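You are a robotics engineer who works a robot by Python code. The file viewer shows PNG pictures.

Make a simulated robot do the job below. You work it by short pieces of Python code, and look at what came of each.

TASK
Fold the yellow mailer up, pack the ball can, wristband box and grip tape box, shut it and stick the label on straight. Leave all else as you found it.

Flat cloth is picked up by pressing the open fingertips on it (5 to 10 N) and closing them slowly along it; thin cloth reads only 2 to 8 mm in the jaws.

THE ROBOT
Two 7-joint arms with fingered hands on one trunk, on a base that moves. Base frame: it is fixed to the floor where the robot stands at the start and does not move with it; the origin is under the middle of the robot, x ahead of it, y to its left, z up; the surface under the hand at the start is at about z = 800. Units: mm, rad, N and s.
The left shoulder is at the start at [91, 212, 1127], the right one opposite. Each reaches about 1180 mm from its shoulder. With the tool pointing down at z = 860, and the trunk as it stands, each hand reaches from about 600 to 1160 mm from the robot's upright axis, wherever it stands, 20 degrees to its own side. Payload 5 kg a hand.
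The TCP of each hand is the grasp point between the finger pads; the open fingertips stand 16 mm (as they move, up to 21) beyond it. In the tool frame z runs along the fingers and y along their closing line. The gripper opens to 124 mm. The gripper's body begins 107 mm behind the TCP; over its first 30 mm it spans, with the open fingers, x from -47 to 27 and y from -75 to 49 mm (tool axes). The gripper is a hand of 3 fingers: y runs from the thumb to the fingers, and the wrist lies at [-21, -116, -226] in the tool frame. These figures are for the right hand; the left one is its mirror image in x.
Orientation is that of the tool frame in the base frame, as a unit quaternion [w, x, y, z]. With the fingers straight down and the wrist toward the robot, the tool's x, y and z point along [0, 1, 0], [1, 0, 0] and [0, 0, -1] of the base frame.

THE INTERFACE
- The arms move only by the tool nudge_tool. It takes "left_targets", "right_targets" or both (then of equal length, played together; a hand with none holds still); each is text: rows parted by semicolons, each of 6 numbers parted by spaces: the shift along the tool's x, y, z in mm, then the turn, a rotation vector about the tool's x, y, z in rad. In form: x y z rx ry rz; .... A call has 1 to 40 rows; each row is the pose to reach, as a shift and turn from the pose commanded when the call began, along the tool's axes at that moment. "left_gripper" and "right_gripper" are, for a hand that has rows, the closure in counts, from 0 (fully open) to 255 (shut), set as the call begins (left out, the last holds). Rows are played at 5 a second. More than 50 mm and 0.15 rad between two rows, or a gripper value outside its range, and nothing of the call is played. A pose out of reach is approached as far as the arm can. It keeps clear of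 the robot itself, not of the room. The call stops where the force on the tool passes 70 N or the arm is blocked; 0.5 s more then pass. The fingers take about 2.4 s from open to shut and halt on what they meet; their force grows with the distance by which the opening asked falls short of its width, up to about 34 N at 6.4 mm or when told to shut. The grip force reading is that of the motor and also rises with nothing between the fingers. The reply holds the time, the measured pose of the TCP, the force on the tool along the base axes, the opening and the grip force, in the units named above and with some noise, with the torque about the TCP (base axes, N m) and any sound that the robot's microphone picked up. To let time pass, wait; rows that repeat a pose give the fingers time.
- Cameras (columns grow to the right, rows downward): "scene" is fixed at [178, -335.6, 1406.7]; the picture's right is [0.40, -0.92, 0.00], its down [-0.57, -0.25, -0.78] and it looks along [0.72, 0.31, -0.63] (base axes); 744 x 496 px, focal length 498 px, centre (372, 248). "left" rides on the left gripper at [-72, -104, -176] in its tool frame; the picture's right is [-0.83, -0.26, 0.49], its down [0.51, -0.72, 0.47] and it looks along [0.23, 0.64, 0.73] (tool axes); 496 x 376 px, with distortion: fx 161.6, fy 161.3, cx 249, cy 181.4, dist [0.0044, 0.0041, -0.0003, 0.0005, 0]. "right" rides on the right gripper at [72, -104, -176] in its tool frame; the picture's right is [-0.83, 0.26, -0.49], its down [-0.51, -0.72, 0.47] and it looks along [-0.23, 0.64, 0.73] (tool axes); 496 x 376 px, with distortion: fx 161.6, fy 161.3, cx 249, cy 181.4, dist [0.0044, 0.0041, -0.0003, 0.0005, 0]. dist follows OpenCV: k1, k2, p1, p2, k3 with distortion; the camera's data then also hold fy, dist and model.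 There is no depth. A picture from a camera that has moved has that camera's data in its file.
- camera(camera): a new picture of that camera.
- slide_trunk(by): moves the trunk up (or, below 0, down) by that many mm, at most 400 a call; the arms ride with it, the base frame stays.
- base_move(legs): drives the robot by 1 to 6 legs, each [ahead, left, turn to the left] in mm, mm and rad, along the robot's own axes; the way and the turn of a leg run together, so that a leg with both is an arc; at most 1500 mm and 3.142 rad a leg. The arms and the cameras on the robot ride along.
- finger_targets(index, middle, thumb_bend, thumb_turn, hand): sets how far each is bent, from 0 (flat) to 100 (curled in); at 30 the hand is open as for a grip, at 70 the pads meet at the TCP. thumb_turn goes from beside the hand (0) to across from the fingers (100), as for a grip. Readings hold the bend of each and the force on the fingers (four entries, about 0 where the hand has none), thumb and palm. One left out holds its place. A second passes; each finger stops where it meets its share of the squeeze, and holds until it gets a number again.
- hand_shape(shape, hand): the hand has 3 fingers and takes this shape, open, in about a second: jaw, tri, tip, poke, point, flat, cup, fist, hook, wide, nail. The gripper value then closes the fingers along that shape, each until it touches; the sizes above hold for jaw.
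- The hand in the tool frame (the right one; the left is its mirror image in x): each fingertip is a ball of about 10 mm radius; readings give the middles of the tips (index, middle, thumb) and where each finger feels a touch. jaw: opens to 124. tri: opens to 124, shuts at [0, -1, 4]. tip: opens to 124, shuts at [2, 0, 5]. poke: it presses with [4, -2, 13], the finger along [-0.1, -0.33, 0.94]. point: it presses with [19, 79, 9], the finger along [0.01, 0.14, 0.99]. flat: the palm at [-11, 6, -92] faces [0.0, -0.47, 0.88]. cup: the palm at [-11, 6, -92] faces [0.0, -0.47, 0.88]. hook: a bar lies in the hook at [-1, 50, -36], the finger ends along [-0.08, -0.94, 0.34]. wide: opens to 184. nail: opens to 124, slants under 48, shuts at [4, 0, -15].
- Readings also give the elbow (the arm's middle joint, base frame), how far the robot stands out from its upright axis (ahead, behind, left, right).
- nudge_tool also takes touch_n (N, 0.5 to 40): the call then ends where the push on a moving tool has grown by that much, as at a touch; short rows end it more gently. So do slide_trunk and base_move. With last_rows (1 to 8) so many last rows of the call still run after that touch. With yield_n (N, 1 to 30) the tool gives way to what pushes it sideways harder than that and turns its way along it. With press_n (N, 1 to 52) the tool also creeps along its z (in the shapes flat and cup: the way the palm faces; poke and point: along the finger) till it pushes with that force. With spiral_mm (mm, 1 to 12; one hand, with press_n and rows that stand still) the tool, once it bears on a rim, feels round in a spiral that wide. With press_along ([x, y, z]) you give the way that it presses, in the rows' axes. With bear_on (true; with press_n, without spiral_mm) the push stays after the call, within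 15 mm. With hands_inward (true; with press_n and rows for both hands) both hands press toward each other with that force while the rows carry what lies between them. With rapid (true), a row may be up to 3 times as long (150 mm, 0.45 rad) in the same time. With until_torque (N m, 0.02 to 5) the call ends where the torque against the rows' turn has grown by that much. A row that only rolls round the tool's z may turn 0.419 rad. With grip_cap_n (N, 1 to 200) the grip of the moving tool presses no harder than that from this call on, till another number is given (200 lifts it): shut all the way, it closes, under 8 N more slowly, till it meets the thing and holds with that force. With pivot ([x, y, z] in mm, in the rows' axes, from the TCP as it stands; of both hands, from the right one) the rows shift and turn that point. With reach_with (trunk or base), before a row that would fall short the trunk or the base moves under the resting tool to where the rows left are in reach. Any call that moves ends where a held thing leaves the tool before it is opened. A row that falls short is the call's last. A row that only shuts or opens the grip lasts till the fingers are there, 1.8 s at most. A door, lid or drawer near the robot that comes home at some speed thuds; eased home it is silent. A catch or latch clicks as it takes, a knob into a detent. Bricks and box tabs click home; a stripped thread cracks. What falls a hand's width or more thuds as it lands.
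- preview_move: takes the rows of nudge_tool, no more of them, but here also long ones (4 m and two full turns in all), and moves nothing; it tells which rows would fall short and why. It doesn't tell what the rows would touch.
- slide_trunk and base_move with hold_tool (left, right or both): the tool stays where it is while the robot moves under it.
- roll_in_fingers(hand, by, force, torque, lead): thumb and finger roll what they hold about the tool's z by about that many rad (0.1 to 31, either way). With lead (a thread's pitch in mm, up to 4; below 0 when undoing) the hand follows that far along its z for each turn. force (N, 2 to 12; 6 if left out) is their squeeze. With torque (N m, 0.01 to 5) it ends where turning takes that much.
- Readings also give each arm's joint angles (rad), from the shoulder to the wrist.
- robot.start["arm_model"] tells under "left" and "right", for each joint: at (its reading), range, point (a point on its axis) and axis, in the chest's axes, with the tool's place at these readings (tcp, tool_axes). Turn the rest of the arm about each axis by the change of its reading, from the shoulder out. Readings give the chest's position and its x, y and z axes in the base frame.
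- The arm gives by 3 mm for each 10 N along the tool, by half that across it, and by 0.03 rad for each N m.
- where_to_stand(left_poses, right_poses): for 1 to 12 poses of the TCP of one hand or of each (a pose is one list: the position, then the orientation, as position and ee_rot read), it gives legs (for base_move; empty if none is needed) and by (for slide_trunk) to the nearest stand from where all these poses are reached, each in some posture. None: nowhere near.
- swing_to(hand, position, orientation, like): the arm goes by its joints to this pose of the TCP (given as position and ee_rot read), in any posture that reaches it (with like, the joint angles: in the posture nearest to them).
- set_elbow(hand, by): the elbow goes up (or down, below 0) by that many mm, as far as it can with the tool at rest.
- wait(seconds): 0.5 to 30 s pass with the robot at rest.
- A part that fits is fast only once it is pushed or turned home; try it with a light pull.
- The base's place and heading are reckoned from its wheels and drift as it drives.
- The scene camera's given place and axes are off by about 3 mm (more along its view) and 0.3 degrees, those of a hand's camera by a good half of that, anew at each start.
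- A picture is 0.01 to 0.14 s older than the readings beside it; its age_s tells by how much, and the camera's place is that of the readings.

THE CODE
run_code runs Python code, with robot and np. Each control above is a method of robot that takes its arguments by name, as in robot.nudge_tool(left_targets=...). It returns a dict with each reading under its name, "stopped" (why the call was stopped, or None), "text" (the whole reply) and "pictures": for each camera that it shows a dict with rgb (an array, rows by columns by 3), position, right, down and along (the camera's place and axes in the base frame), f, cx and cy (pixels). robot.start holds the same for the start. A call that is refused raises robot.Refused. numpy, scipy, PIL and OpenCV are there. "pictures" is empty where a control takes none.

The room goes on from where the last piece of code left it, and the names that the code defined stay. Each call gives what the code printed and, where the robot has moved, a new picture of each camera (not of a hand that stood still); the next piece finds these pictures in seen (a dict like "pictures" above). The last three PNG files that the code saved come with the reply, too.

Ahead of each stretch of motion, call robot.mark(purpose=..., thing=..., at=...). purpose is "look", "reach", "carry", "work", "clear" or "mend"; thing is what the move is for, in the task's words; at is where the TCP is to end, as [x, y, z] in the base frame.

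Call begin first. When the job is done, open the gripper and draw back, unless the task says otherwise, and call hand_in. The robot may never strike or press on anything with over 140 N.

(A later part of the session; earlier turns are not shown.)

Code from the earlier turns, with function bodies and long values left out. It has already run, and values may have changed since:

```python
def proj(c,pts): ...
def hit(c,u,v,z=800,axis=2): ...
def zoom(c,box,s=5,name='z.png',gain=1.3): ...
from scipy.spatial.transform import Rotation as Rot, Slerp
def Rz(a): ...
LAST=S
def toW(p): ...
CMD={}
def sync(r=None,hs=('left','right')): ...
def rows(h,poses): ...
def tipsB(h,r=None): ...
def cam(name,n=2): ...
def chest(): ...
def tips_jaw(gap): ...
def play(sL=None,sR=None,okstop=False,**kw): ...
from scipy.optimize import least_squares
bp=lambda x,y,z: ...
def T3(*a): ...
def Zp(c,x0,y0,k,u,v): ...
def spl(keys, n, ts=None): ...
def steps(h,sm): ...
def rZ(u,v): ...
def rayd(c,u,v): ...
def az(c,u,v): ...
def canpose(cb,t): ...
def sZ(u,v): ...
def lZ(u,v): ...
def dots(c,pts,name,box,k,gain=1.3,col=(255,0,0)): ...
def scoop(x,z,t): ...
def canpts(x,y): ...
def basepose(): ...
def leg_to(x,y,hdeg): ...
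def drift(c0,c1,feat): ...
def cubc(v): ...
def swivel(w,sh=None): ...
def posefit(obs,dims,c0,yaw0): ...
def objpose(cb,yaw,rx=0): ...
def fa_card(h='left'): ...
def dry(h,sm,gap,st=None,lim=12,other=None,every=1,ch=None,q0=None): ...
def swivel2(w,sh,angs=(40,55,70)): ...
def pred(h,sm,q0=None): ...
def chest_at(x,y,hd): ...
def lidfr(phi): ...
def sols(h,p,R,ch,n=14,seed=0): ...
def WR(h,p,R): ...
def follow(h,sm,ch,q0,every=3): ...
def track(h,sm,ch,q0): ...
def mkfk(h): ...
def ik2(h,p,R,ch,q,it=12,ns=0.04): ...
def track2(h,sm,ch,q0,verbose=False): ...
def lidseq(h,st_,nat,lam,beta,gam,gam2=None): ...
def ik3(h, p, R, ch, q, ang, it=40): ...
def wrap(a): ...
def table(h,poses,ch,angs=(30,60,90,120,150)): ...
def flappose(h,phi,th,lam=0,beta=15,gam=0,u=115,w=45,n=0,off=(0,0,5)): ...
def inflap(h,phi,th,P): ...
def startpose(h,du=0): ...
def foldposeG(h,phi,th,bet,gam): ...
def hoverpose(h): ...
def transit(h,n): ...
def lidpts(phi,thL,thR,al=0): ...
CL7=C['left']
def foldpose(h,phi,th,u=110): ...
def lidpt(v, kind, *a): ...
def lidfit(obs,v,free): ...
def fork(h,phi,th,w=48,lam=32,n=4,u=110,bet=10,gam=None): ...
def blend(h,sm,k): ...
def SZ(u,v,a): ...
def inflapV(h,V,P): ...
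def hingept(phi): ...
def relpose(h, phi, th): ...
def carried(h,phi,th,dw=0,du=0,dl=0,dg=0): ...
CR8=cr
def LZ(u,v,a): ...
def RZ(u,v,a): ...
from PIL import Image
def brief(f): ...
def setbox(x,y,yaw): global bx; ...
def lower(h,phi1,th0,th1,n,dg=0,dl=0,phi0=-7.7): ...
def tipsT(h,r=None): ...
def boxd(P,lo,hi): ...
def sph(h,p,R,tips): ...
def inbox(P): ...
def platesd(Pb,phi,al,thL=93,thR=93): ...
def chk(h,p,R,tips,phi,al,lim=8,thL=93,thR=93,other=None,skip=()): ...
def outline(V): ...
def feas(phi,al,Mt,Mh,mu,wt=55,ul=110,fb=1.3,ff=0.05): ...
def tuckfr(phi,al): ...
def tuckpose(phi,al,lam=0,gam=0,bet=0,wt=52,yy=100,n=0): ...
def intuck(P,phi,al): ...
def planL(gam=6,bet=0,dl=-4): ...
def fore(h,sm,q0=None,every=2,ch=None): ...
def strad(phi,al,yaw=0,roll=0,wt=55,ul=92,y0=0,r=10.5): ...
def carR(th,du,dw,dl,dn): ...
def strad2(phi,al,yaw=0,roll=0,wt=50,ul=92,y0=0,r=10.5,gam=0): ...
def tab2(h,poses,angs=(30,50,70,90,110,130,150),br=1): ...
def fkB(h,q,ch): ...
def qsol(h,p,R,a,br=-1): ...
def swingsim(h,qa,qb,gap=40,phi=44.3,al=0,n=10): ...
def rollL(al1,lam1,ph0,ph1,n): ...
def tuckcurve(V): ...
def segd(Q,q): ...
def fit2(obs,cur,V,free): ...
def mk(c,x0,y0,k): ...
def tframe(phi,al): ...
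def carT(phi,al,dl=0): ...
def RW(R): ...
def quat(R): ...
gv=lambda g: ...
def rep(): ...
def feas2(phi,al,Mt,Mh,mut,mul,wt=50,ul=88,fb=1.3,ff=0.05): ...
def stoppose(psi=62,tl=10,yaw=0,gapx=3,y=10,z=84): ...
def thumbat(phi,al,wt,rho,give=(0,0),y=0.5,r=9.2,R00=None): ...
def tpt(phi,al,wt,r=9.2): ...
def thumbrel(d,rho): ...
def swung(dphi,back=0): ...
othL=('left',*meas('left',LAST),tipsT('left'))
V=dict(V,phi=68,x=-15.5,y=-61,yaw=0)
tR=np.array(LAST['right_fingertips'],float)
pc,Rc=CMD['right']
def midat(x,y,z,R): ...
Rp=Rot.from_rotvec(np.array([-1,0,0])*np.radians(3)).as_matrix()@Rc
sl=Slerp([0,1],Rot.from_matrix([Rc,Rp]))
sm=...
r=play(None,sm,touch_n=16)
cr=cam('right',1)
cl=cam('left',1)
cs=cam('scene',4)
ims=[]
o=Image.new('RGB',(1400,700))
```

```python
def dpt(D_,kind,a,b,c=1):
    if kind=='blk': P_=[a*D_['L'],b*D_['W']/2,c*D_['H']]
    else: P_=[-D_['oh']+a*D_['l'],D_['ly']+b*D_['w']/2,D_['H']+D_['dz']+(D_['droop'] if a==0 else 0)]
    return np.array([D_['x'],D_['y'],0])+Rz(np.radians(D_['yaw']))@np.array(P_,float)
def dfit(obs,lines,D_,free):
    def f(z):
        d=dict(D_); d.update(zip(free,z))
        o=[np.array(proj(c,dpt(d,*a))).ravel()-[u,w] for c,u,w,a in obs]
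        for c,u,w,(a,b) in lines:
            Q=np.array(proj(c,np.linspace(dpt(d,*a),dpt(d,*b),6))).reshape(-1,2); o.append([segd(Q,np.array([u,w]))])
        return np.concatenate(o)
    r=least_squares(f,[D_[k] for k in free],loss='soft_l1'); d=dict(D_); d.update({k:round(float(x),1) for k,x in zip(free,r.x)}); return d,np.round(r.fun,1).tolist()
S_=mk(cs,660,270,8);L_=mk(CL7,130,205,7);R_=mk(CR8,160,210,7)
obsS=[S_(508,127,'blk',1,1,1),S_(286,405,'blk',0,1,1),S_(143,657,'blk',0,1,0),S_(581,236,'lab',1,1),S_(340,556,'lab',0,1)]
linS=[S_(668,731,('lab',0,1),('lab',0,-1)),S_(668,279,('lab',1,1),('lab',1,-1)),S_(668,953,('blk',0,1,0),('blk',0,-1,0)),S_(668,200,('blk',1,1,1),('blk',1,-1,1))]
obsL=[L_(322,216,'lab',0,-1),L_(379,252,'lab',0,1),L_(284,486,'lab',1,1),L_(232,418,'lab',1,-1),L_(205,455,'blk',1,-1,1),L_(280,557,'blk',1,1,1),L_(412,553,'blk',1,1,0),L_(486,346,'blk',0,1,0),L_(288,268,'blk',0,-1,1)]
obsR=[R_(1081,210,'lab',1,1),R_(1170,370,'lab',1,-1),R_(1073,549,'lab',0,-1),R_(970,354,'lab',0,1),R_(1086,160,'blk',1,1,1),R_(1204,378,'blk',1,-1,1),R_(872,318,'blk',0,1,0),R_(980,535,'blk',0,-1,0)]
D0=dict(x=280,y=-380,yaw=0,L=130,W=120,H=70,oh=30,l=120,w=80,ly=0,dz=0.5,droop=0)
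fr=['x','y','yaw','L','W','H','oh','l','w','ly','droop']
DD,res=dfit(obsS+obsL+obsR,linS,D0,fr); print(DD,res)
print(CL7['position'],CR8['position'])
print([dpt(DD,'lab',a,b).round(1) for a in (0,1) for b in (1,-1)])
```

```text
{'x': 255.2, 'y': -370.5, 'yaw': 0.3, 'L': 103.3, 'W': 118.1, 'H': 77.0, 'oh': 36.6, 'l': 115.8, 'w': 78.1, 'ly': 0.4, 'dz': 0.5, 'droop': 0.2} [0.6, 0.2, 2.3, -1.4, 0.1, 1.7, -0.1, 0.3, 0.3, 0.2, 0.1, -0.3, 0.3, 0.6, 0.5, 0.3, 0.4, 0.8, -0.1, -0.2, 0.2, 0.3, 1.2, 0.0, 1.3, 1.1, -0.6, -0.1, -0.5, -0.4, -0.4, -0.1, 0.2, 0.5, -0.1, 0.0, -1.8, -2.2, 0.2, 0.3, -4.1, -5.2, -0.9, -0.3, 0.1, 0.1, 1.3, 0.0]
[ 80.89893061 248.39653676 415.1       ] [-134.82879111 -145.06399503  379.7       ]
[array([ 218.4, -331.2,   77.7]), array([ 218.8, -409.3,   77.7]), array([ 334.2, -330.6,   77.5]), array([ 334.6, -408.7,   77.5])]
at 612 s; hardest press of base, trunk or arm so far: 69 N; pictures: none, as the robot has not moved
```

```python
sync(LAST); ch=chest()
def labR(pitch,yaw=0,roll=0):
    R=np.column_stack([[0,-1,0],[0,0,-1],[1,0,0.]])
    return Rot.from_euler('y',pitch,degrees=True).as_matrix()@Rot.from_euler('z',yaw,degrees=True).as_matrix()@Rot.from_euler('x',roll,degrees=True).as_matrix()@R
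def labpose(P_,pitch,yaw=0):
    R=labR(pitch,yaw); return np.array(P_,float)-R@[0,0,4.5],R
for yaw in (0,10):
    pk=labpose([231,-372,78],5,yaw); pl=labpose([-57,-83,145],27,yaw)
    nm,P_,r_=sph('right',*pk,tips_jaw(28)); print('low',nm[int((P_[:,2]-r_).argmin())],(P_[:,2]-r_).min().round(1))
    print(np.linalg.norm(WR('right',*pk)-[-625,22,480]).round(),np.linalg.norm(WR('right',*pl)-[-625,22,480]).round(),chk('right',*pl,tips_jaw(0),90,90,lim=20))
    tab2('right',[('now',CMD['right']),('pick',pk),('mid',labpose([80,-230,150],15,yaw)),('place',pl)],angs=(60,80,100,120,140,160),br=-1)
```

```text
low midK 9.7
784.0 442.0 ['front:midK 7', 'lid:mid 8', 'tuck:midK 9']
now       (-0.3 -0.7  2.2) ( 0.0 -0.6  1.6) ( 0.3 -0.7  1.1) ( 0.5 -0.8  0.7) ( 0.6 -1.0  0.3) ( 0.6 -1.2  0.0) [-262. -141.  264.]
pick      ( 0.9 -0.2 -2.2) ( 1.0 -0.4 -2.6) ( 1.0 -0.6 -2.8) ( 0.9 -0.8 -3.1) ( 0.8 -0.9  3.0) ( 0.6 -1.1  2.8) [  11. -351.  214.]
mid       ( 0.8 -0.6 -1.9) ( 0.9 -0.8 -2.2) ( 0.8 -1.0 -2.4) ( 0.8 -1.3 -2.7) ( 0.6 -1.5 -2.9) ( 0.5 -1.6  3.1) [-113. -209.  322.]
place     ( 0.9 -0.9 -1.6) ( 0.9 -1.2 -1.9) ( 0.8 -1.4 -2.1) ( 0.7 -1.6 -2.3) ( 0.6 -1.9 -2.6) ( 0.4 -2.0 -2.9) [-210.  -62.  353.]
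low midK 9.8
804.0 452.0 ['front:midK 9', 'lid:mid 10', 'tuck:midK 11']
now       (-0.3 -0.7  2.2) ( 0.0 -0.6  1.6) ( 0.3 -0.7  1.1) ( 0.5 -0.8  0.7) ( 0.6 -1.0  0.3) ( 0.6 -1.2  0.0) [-262. -141.  264.]
pick      ( 2.1 -0.2  2.7) ( 1.6 -0.4  3.0) ( 1.4 -0.6  3.0) ( 1.2 -0.8  2.9) ( 1.0 -1.0  2.7) ( 0.8 -1.1  2.6) [  11. -391.  214.]
mid       ( 1.0 -0.4 -2.2) ( 1.1 -0.7 -2.5) ( 1.0 -0.9 -2.7) ( 0.9 -1.2 -2.9) ( 0.8 -1.4 -3.1) ( 0.6 -1.6  3.0) [-113. -249.  322.]
place     ( 0.9 -0.7 -1.9) ( 1.0 -1.0 -2.1) ( 1.0 -1.3 -2.3) ( 0.9 -1.5 -2.5) ( 0.8 -1.8 -2.8) ( 0.6 -2.0 -3.0) [-210. -102.  353.]
at 612 s; hardest press of base, trunk or arm so far: 69 N; pictures: none, as the robot has not moved
```

```python
YAWL=-5
p0,R0_=CMD['right']
pk=labpose([231,-371,78.5],5,YAWL); pre=labpose([160,-368,84],5,YAWL)
ax=np.array([21,116,226.]); ax/=np.linalg.norm(ax)
for sg in (1,-1):
    Rm=R0_@Rot.from_rotvec(ax*sg*np.radians(88)).as_matrix()
    Rm2=pre[1]@Rot.from_rotvec(-ax*sg*np.radians(88)).as_matrix()
    Rmid=Slerp([0,1],Rot.from_matrix([Rm,Rm2]))(0.5).as_matrix()
    sl=Slerp([0,0.5,1],Rot.from_matrix([R0_,Rmid,pre[1]]))
    ks=[(p0,R0_),(np.array([-78,-66,150.]),sl(0.05).as_matrix()),(np.array([-55,-120,185.]),sl(0.22).as_matrix()),(np.array([-5,-215,190.]),Rmid),(np.array([75,-325,140.]),sl(0.83).as_matrix()),(np.array([130,-362,95.]),pre[1]),pre]
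    sm=spl(ks,28,ts=[0,2.5,6.8,13.6,21.7,26,28])
    print(sg,steps('right',sm),np.round(Rmid[:,1],2),track2('right',sm+[pk],ch,LAST['right_joint angles']))
    if Rmid[1,1]<0: SM=sm
sm=SM
for i,(p,R) in enumerate(sm):
    c=chk('right',p,R,tips_jaw(max(28,85-10*i)),92,90,lim=25,other=othL)
    nm,P_,r_=sph('right',p,R,tips_jaw(28))
    if c or i%4==0: print(i,p.round(),c,'miny',round((P_[:,1]-r_).min()))
fore('right',sm+[pk],every=4)
rest=[pk,labpose([200,-368,100],10,YAWL),labpose([80,-230,170],18,YAWL),labpose([-57,-83,165],28,YAWL),labpose([-57,-83,148],28,YAWL)]
print(robot.preview_move(right_targets=rows('right',sm+rest))['text'])
```

```text
1 (np.float64(20.9), 0.128) [ 0.36 -0.84 -0.4 ] (0.0, (0.13, 4, 2), 0.21, -405, [1.1, 0.0, 0.8, 1.4, 0.1, -1.2, 2.4])
-1 (np.float64(20.9), 0.133) [ 0.37  0.92 -0.15] (0.0, (0.13, 4, 2), 0.25, -460, [-0.9, 2.2, 0.4, 1.4, 0.0, -0.2, -0.9])
0 [-80. -60. 126.] ['front:thT 20', 'lid:midT 22', 'tuck:thT 23'] miny -203
1 [-79. -64. 143.] ['front:thT 21'] miny -205
4 [-67. -94. 176.] [] miny -225
8 [ -41. -150.  188.] [] miny -260
12 [ -10. -207.  190.] [] miny -308
16 [  26. -264.  178.] [] miny -362
20 [  67. -317.  146.] [] miny -395
24 [ 117. -356.  104.] [] miny -435
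26 [ 143. -366.   89.] ['table:midK 20'] miny -442
27 [ 156. -368.   84.] ['table:midK 16'] miny -444
0 e 0.0 [ 0.18  1.09 -0.05  2.36  0.45 -0.79  0.99] E [-617. -405.  250.] W [-263. -141.  284.] table 234
4 e 0.0 [ 0.16  1.    0.13  2.37  0.55 -0.95  1.24] E [-628. -388.  221.] W [-261. -163.  326.] table 273
8 e 0.0 [ 0.21  0.86  0.23  2.3   0.6  -1.12  1.52] E [-626. -351.  170.] W [-244. -198.  334.] table 273
12 e 0.0 [ 0.33  0.75  0.28  2.21  0.61 -1.31  1.84] E [-595. -315.  130.] W [-214. -232.  341.] table 259
16 e 0.0 [ 0.44  0.55  0.38  2.08  0.58 -1.38  2.07] E [-557. -243.   75.] W [-187. -273.  318.] table 217
20 e 0.0 [ 0.63  0.26  0.54  1.92  0.43 -1.44  2.2 ] E [-473. -123.   35.] W [-150. -305.  278.] table 153
24 e 0.0 [ 0.9  -0.    0.8   1.73  0.2  -1.43  2.29] E [-355.   -6.   63.] W [ -97. -321.  237.] table 98
28 e 0.0 [ 1.17 -0.04  0.95  1.39  0.   -1.24  2.25] E [-258.   11.  139.] W [  14. -330.  214.] table 91
right hand would fall short: row 32 (row 32: joint 2, 6 at its end (1 is at the shoulder); short by 10.0 mm and 0.017 rad; another posture of the arm reaches the last pose; with reach_with the robot looks for a place from which the rows are in reach)
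right fingertips at the last pose, as now bent (base frame): [[616.0, -239.0, 925.0], [625.0, -216.0, 919.0], [662.0, -242.0, 1013.0]]
at 612 s; hardest press of base, trunk or arm so far: 69 N; pictures: scene
```

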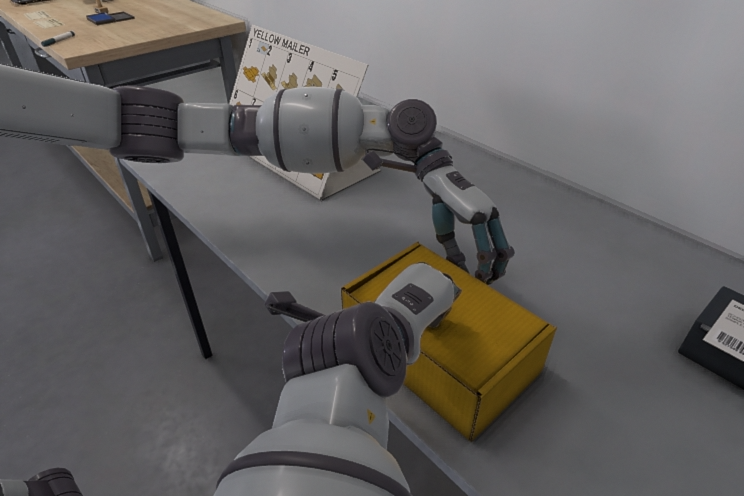

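```python
def spinpath(sg,n=28):
    Rm=R0_@Rot.from_rotvec(ax*sg*np.radians(88)).as_matrix()
    Rm2=pre[1]@Rot.from_rotvec(-ax*sg*np.radians(88)).as_matrix()
    Rmid=Slerp([0,1],Rot.from_matrix([Rm,Rm2]))(0.5).as_matrix()
    sl=Slerp([0,0.5,1],Rot.from_matrix([R0_,Rmid,pre[1]]))
    ks=[(p0,R0_),(np.array([-74,-66,152.]),sl(0.04).as_matrix()),(np.array([-45,-120,190.]),sl(0.22).as_matrix()),(np.array([5,-215,195.]),Rmid),(np.array([80,-325,142.]),sl(0.83).as_matrix()),(np.array([130,-362,95.]),pre[1]),pre]
    return spl(ks,n,ts=[0,2.5,6.8,13.6,21.7,26,28])
sm=spinpath(-1); print(steps('right',sm))
for i,(p,R) in enumerate(sm):
    c=chk('right',p,R,tips_jaw(max(28,85-10*i)),92,90,lim=25,other=othL)
    nm,P_,r_=sph('right',p,R,tips_jaw(28))
    if c or i%4==0: print(i,p.round(),c,'miny',round((P_[:,1]-r_).min()))
fore('right',sm+rest,every=3)
print(robot.preview_move(right_targets=rows('right',sm+rest))['text'])
```

```text
(np.float64(21.8), 0.135)
0 [-79. -60. 127.] ['front:thT 18', 'lid:thT 23', 'tuck:thT 21'] miny -202
1 [-76. -64. 145.] ['front:thT 18', 'lid:thT 23', 'tuck:thT 23'] miny -204
4 [-59. -94. 180.] [] miny -219
8 [ -30. -150.  193.] [] miny -253
12 [   0. -207.  195.] [] miny -292
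16 [  34. -264.  182.] [] miny -329
20 [  73. -317.  148.] [] miny -397
24 [ 118. -356.  104.] [] miny -435
26 [ 143. -366.   89.] ['table:midK 20'] miny -442
27 [ 156. -368.   84.] ['table:midK 16'] miny -444
0 e 0.0 [ 0.2   1.14 -0.09  2.35  0.45 -0.76  0.93] E [-607. -414.  268.] W [-260. -140.  287.] table 236
3 e 0.0 [ 0.3   1.31 -0.14  2.36  0.51 -0.74  0.78] E [-578. -442.  342.] W [-246. -149.  336.] table 278
6 e 0.0 [ 0.41  1.46 -0.24  2.32  0.55 -0.63  0.47] E [-564. -456.  415.] W [-228. -174.  359.] table 295
9 e 0.0 [ 0.48  1.52 -0.33  2.26  0.58 -0.54  0.07] E [-562. -459.  442.] W [-213. -200.  359.] table 292
12 e 0.0 [ 0.51  1.55 -0.38  2.19  0.63 -0.45 -0.36] E [-563. -460.  456.] W [-200. -230.  351.] table 282
15 e 0.0 [ 0.58  1.5  -0.42  2.09  0.86 -0.5  -1.01] E [-559. -458.  435.] W [-175. -257.  346.] table 273
18 e 0.0 [ 0.68  1.44 -0.5   1.98  0.94 -0.58 -1.54] E [-547. -453.  404.] W [-147. -282.  323.] table 249
21 e 0.0 [ 0.78  1.37 -0.62  1.87  0.88 -0.63 -1.95] E [-530. -446.  377.] W [-121. -302.  290.] table 216
24 e 0.0 [ 0.94  1.31 -0.83  1.73  0.75 -0.61 -2.25] E [-503. -437.  359.] W [ -92. -319.  243.] table 169
27 e 0.0 [ 1.18  1.26 -1.11  1.6   0.72 -0.56 -2.33] E [-464. -427.  359.] W [ -57. -327.  219.] table 145
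30 e 0.0 [ 1.54  1.33 -1.34  2.01  0.89 -1.04 -2.21] E [-461. -437.  419.] W [-101. -189.  351.] table 277
32 e 0.0 [ 1.55  1.24 -1.41  2.36  0.87 -1.38 -1.89] E [-426. -422.  401.] W [-204.  -42.  357.] table 289
every row is in reach
right fingertips at the last pose, as now bent (base frame): [[616.0, -239.0, 925.0], [625.0, -216.0, 919.0], [662.0, -242.0, 1013.0]]
at 612 s; hardest press of base, trunk or arm so far: 69 N; pictures: scene
```

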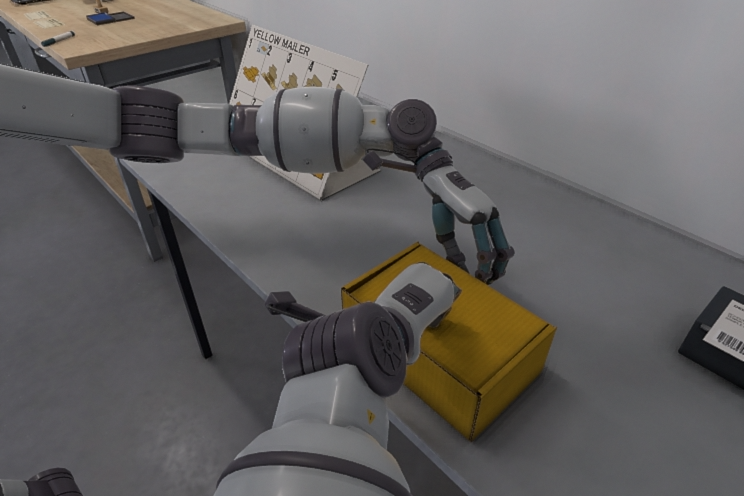

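```python
robot.mark(purpose='reach',thing='label',at=toW(pk[0]).tolist())
r=play(None,sm,right_gripper=192,grip_cap_n=200); print(r['right_joint angles'],r['right_fingertips'])
cr=cam('right',3);cs=cam('scene',3);cl=cam('left',3)
DP=np.array([dpt(DD,'lab',a,b) for a in (0,1) for b in (1,-1)]+[dpt(DD,'blk',a,b,c) for a in (0,1) for b in (1,-1) for c in (0,1)])
dots(cr,DP,'c.png',(150,100,370,320),5,gain=1.6)
zoom(cl,(200,80,496,340),s=3.6,name='b.png',gain=2.0)
zoom(cs,(320,210,744,460),s=3,name='a.png',gain=1.7)
```

```text
t=617.7 stop=None
 left: B[ 80.8 -23.4  76. ] F[1.1 0.  0.4] gap 21.8 g 0.0 elb[-183.  465.  245.] ff[0.1, 0.0, 0.0, 0.0, 0.0, 0.1] tips[[74, -54, 83], [98, -54, 78], [81, -19, 73]]
 right: B[ 153.1 -372.    76.9] F[0.1 0.9 0.1] gap 29.8 g 0.0 elb[-482. -419.  310.] ff[0.0, 0.1, 0.0, 0.0, 0.0, 0.0] tips[[155, -381, 51], [157, -357, 51], [160, -372, 104]]
  off by right [-2.4 -4.4 -7.5]
[0.909, 1.189, -0.735, 1.59, 0.754, -0.639, -2.503] [[8.6, 25.3, 5.2], [-15.7, 25.3, 4.5], [-0.5, -27.2, 4.0]]
at 618 s; hardest press of base, trunk or arm so far: 69 N; pictures: scene, right, c.png, b.png, a.png
```

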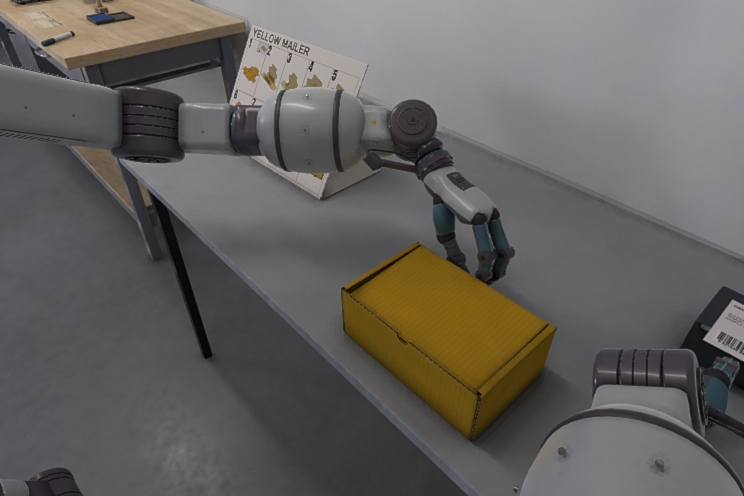

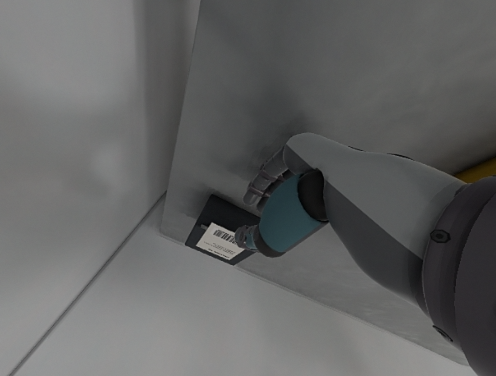

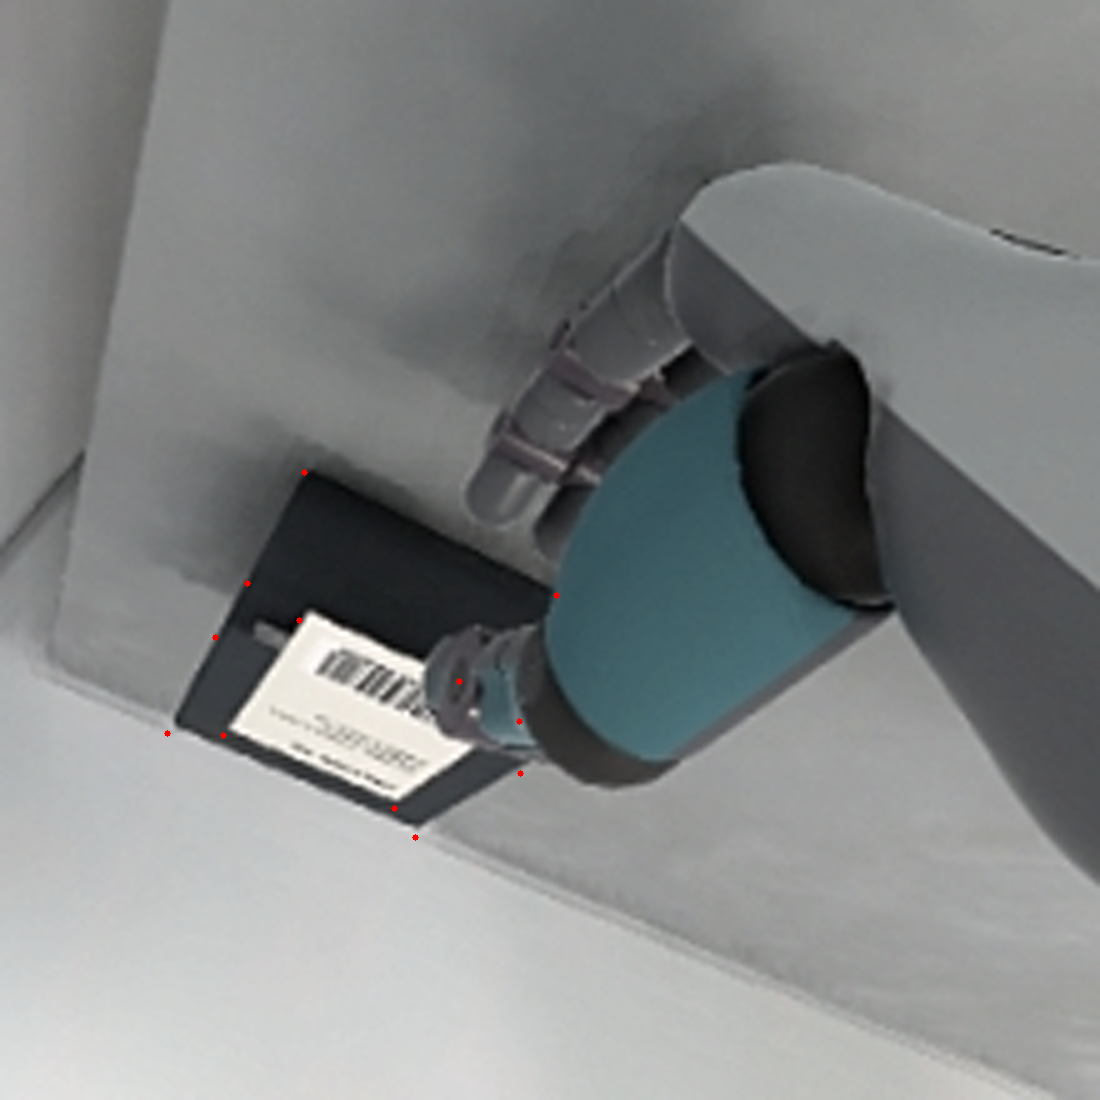

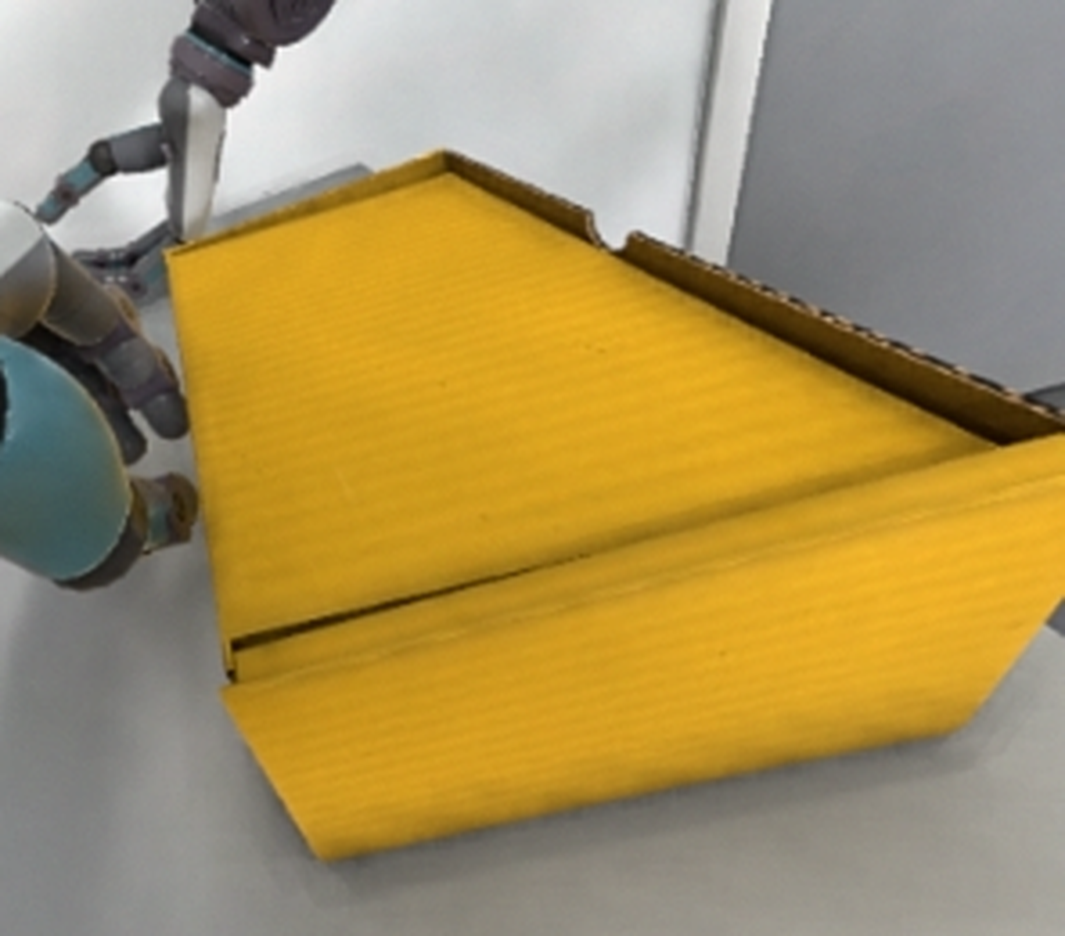

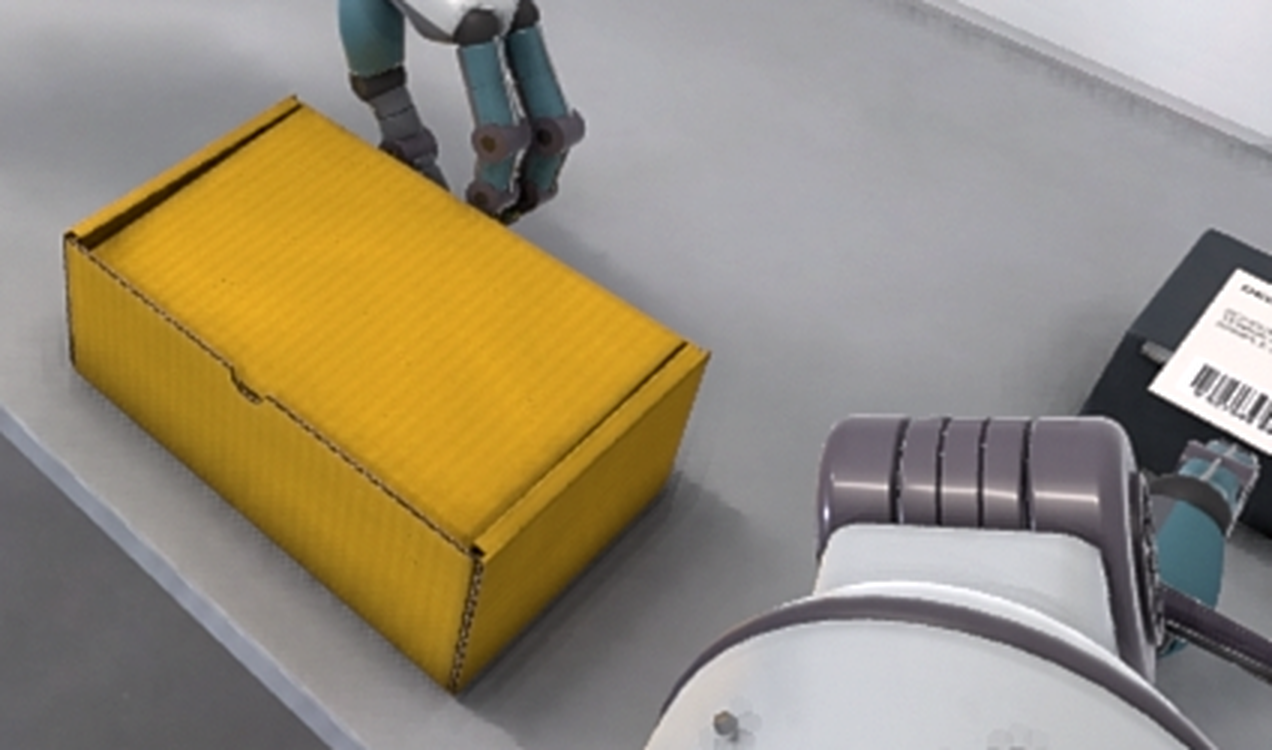

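```python
R_=mk(cr,150,100,5)
obsR2=[R_(307,612,'lab',0,-1),R_(229,727,'lab',1,-1),R_(399,800,'lab',1,1),R_(305,470,'blk',0,-1,0),R_(173,722,'blk',1,-1,1),R_(415,828,'blk',1,1,1)]
linR2=[R_(420,660,('lab',0,1),('lab',0,-1)),R_(465,750,('lab',0,1),('lab',1,1)),R_(520,575,('blk',0,1,0),('blk',0,-1,0)),R_(500,778,('blk',0,1,1),('blk',1,1,1))]
D2,res=dfit(obsS+obsL+obsR[:4]+obsR2,linS+linR2,DD,fr); print(D2,res)
D3,res=dfit(obsS+obsR2,linS+linR2,DD,['x','y','yaw','H','oh']); print(D3,res)
D4,res=dfit(obsR2,linR2,DD,['x','y','yaw','H']); print(D4,res)
for D_ in (D2,D3,D4): print([dpt(D_,'lab',a,b).round(1).tolist() for a in (0,1) for b in (1,-1)])
S_=mk(cs,320,210,3);L_=mk(cl,200,80,3.6)
obs=[S_(63,235,'box',-81,129,101),S_(71,365,'box',-81,129,0),S_(456,694,'box',-81,-129,0),S_(484,559,'box',-81,-129,101),S_(711,353,'box',81,-129,101),S_(294,96,'box',81,129,101)]
Vb,res=fit2(obs,[],V,['x','y','yaw']); print(Vb,res)
obs=[L_(219,688,'box',81,129,101),L_(322,861,'box',81,129,0),L_(958,730,'box',-81,129,0),L_(165,251,'box',81,-129,101),L_(444,151,'box',-78,-120,101),L_(455,174,'lid',160,-119)]
Vc,res=fit2(obs,[],dict(V,phi=93),['x','y','yaw','phi']); print(Vc,res)
print(hit(cl,*Zp(cl,200,80,3.6,444,151)[1:],z=Vc['y']-120,axis=1),hit(cl,*Zp(cl,200,80,3.6,455,174)[1:],z=Vc['y']-120,axis=1))
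```

```text
{'x': 255.3, 'y': -370.1, 'yaw': -0.0, 'L': 104.7, 'W': 118.7, 'H': 74.4, 'oh': 35.9, 'l': 116.4, 'w': 77.7, 'ly': -0.1, 'dz': 0.5, 'droop': 0.7} [0.3, 0.9, 1.2, -0.6, -0.3, 1.2, 0.1, 1.2, 0.0, 0.7, 0.6, -0.0, 0.6, 1.0, 0.9, 0.7, 0.9, 1.1, 0.4, 0.0, 0.7, 0.9, 1.0, 0.6, 1.3, 1.3, 0.0, -0.1, -0.9, -0.3, -1.0, -0.2, -0.5, 0.1, -0.5, -0.2, -0.9, 0.9, -0.9, 0.7, -1.0, 0.5, 0.0, 0.4, -0.8, 1.2, 0.2, 0.9, 0.7, 0.9, 1.4, 0.8, 2.0, 0.6, 0.6, 0.6]
{'x': 257.8, 'y': -369.4, 'yaw': -0.2, 'L': 103.3, 'W': 118.1, 'H': 72.1, 'oh': 33.7, 'l': 115.8, 'w': 78.1, 'ly': 0.4, 'dz': 0.5, 'droop': 0.2} [-0.1, 1.6, 1.0, -0.6, 0.2, 0.2, -0.4, 0.7, -0.6, -0.2, -0.3, 0.8, -0.4, 0.3, -0.9, 0.1, 0.2, 1.3, 0.0, 0.4, 0.4, -0.1, 0.3, 0.6, 0.3, 1.7, 1.6, 0.2, 1.3, 0.1]
{'x': 254.0, 'y': -370.2, 'yaw': -0.0, 'L': 103.3, 'W': 118.1, 'H': 73.3, 'oh': 36.6, 'l': 115.8, 'w': 78.1, 'ly': 0.4, 'dz': 0.5, 'droop': 0.2} [-0.0, -0.5, -0.3, -0.2, -0.2, -0.2, 0.3, 0.1, -0.3, 0.3, 0.6, -0.0, 0.3, 0.3, 0.2, 0.0]
[[219.4, -331.4, 75.6], [219.4, -409.0, 75.6], [335.8, -331.4, 74.9], [335.8, -409.0, 74.9]]
[[224.2, -329.8, 72.8], [224.0, -407.9, 72.8], [340.0, -330.2, 72.6], [339.8, -408.3, 72.6]]
[[217.4, -330.8, 74.0], [217.4, -408.8, 74.0], [333.2, -330.8, 73.8], [333.2, -408.8, 73.8]]
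{'x': -16.0, 'y': -61.2, 'yaw': 0.4, 'phi': 68, 'thL': 89, 'thR': 89, 'al': 118.4, 'hx': 0} [1.4, -1.0, 1.4, 1.5, -0.6, 0.8, 0.3, -0.0, -1.4, -0.4, -0.5, -0.1]
{'x': -13.1, 'y': -62.1, 'yaw': -0.6, 'phi': 94.2, 'thL': 89, 'thR': 89, 'al': 118.4, 'hx': 0} [0.7, 0.0, 0.8, -0.0, -2.9, 2.6, 0.7, -0.4, 0.8, 0.4, -1.7, 0.0]
[ -91.2589857 -182.1        102.0558542] [ -95.74733581 -182.1          87.48492536]
at 618 s; hardest press of base, trunk or arm so far: 69 N; pictures: none, as the robot has not moved
```

```python
DD=D2; sync(LAST)
pk=labpose([232,-370,76],5,YAWL)
r=play(None,spl([CMD['right'],pk],5)); print(tipsB('right').round(1))
cr=cam('right',2);cs=cam('scene',2)
zoom(cr,(170,140,330,300),s=6,name='c.png',gain=1.5)
zoom(cs,(644,270,744,400),s=7,name='a.png',gain=1.5)
```

```text
t=619.2 stop=None
 left: B[ 80.7 -23.5  76. ] F[ 0.3 -0.2  0.3] gap 21.8 g 0.1 elb[-183.  465.  245.] ff[0.1, 0.0, 0.1, 0.1, 0.0, 0.0] tips[[74, -54, 83], [98, -54, 78], [81, -19, 73]]
 right: B[ 228.5 -368.6   76.9] F[-0.9  0.  -0.7] gap 29.8 g 0.0 elb[-417. -382.  279.] ff[0.0, 0.1, 0.1, 0.0, 0.0, 0.1] tips[[231, -378, 51], [232, -354, 51], [235, -368, 104]]
[[ 230.6 -377.8   51.3]
 [ 232.  -353.5   51.1]
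 [ 234.9 -368.4  103.6]]
at 619 s; hardest press of base, trunk or arm so far: 69 N; pictures: scene, right, c.png, a.png
```

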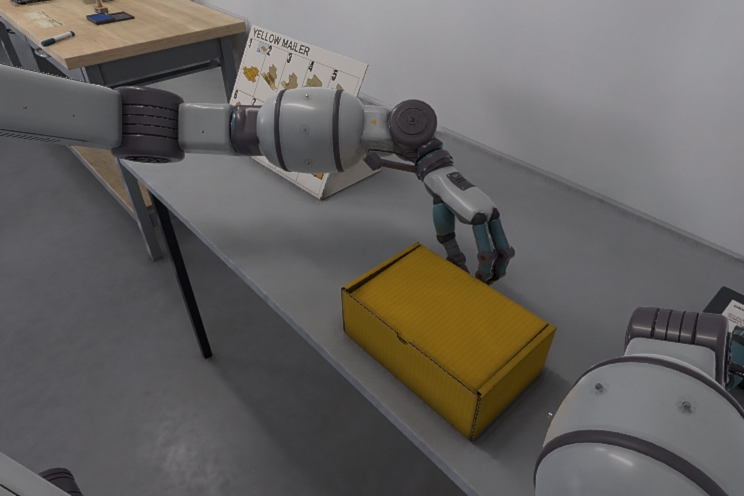

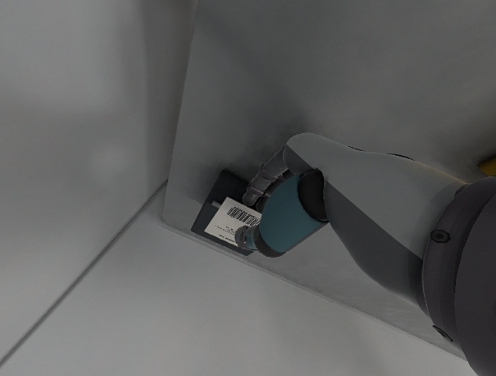

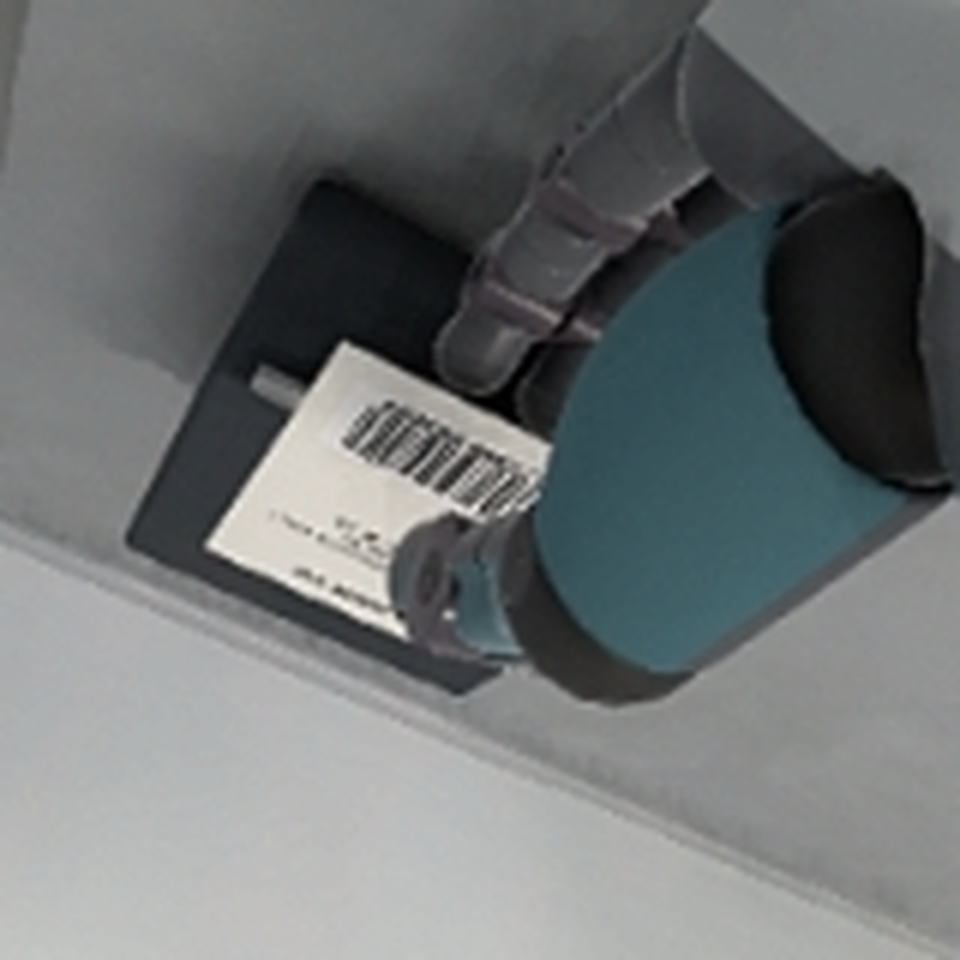

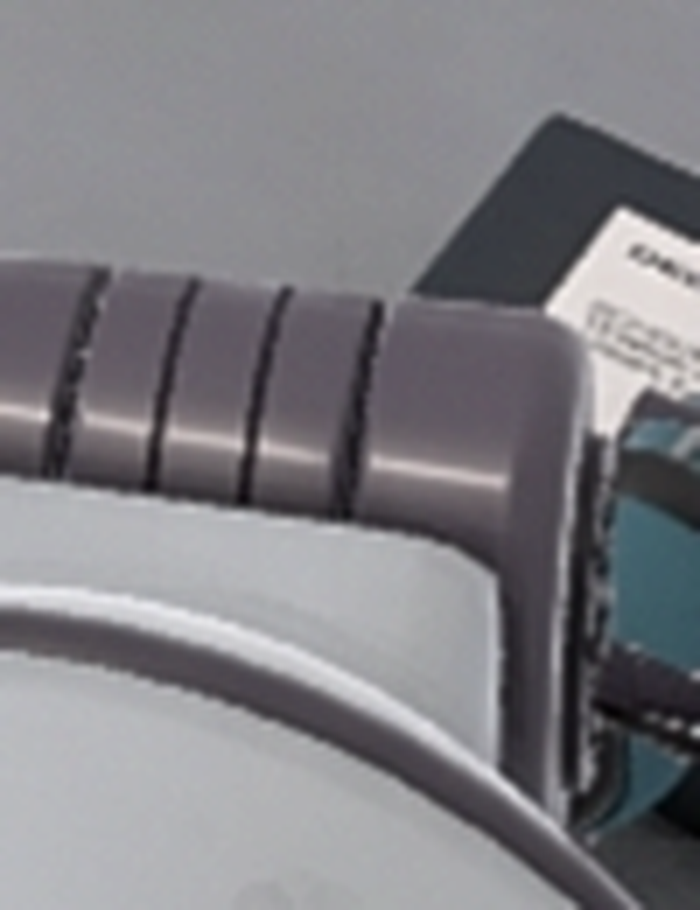

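```python
cr0=cr
r=play(None,[pk],right_gripper=255,grip_cap_n=18); print(tipsB('right').round(1),r['right_fingertips'])
cr=cam('right',2)
zoom(cr,(170,140,330,300),s=6,name='c.png',gain=1.5)
```

```text
t=620.7 stop=None
 left: B[ 80.5 -23.5  76.1] F[-0.1  0.3  0.4] gap 21.8 g 0.0 elb[-183.  465.  245.] ff[0.0, 0.0, 0.0, 0.0, 0.0, 0.0] tips[[74, -54, 83], [97, -54, 78], [81, -19, 73]]
 right: B[ 228.5 -368.7   76.7] F[ 0.4 -0.1 -0.1] gap 0.0 g 17.5 elb[-415. -381.  283.] ff[1.8, 1.1, 0.0, 0.0, 2.7, 0.0] tips[[232, -376, 68], [234, -354, 68], [234, -369, 85]]
   left_mean force [0.1, 0.02, 0.01]
   right_mean force [0.0, 0.23, 0.2]
   right_touch [[8.5, 1.5, 3.8], [-11.7, 1.6, 5.3], [-0.2, -0.3, 4.4]]
[[ 231.9 -376.1   68.4]
 [ 233.7 -353.6   68.2]
 [ 234.  -368.5   84.9]] [[6.9, 8.0, 4.7], [-15.6, 7.9, 4.6], [-0.6, -8.7, 4.7]]
at 621 s; hardest press of base, trunk or arm so far: 69 N; pictures: scene, right, c.png
```

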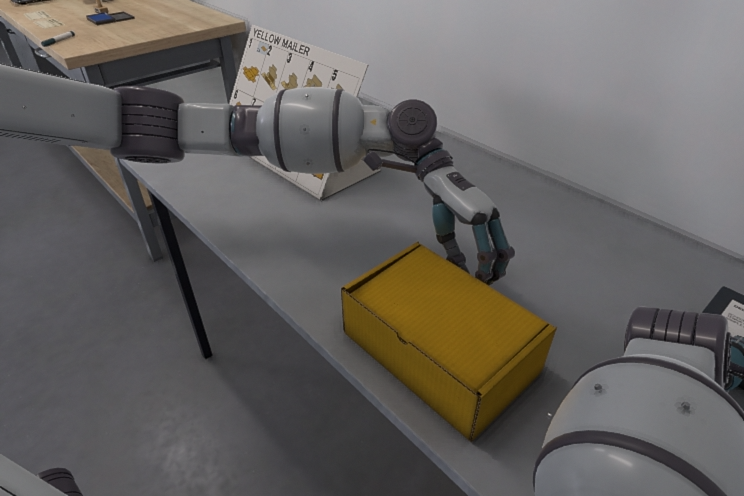

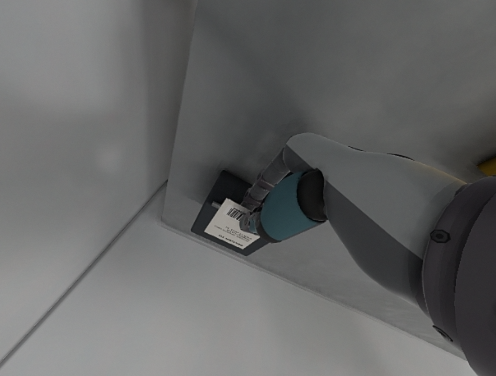

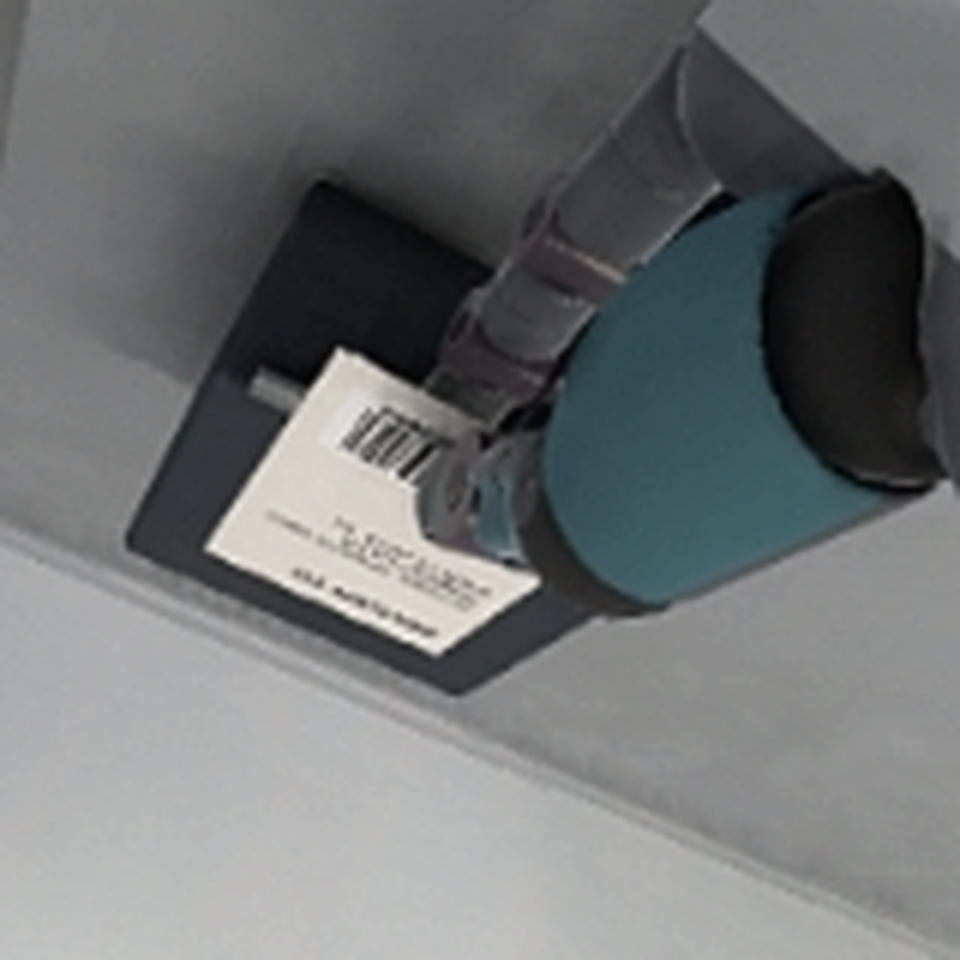

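```python
pts=[(233,82,10),(235.5,90,16),(239.5,102,22),(243,114,26),(246,126,28),(247,138,29),(244,150,30),(236,160,30)]
sm=[labpose([x,-370,z],pt,YAWL) for x,z,pt in pts]; print(steps('right',sm))
robot.mark(purpose='work',thing='label (peel it off the dispenser)',at=toW(sm[-1][0]).tolist())
r=play(None,sm,touch_n=6,grip_cap_n=200,okstop=True); print(r['right_fingertips'],r['right_joint angles'],r['text'][-250:])
cr=cam('right',2);cs=cam('scene',2);cl=cam('left',2)
zoom(cr,(150,120,330,300),s=5.5,name='c.png',gain=1.5)
zoom(cs,(594,200,744,400),s=5,name='a.png',gain=1.5)
zoom(cl,(170,60,300,190),s=7,name='b.png',gain=1.5)
```

```text
(np.float64(13.1), 0.105)
t=621.9 stop=stopped in row 3 (right hand): the force on the tool changed by as much as was asked; the commanded pose now lies on the row's line, as far along as the tool got
 left: B[ 80.5 -23.   76.2] F[-0.2  0.2 -0.9] gap 21.8 g 0.0 elb[-183.  465.  245.] ff[0.0, 0.0, 0.0, 0.0, 0.1, 0.0] tips[[74, -53, 84], [97, -54, 78], [81, -18, 73]]
 right: B[ 228.8 -366.9   83. ] F[-1.3  1.6 -1.7] gap 0.0 g 34.6 elb[-401. -377.  290.] ff[18.9, 16.9, 0.0, 0.1, 31.8, 0.0] tips[[229, -378, 77], [234, -353, 71], [231, -364, 84]]
   right_touch [[7.1, 3.2, -0.8], [-9.4, 7.0, 11.7], [0.2, 4.2, 3.8]]
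   stopped in row 3 (right hand) the force on the tool changed by as much as was asked; the commanded pose now lies on the row's line, as far along as the tool got
  off by right [ -3.3   2.7 -79.2]
[[10.9, 6.2, 2.6], [-14.8, 10.8, 6.2], [-3.0, -1.1, 1.3]] [1.145, 1.031, -0.808, 1.368, 0.908, -0.817, -2.749] ]]
hardest press of base, trunk or arm so far: 69 N
stops so far: 4, the hardest at 80 N
stopped in row 3 (right hand): the force on the tool changed by as much as was asked; the commanded pose now lies on the row's line, as far along as the tool got
at 622 s; hardest press of base, trunk or arm so far: 69 N; pictures: scene, right, c.png, a.png, b.png
```

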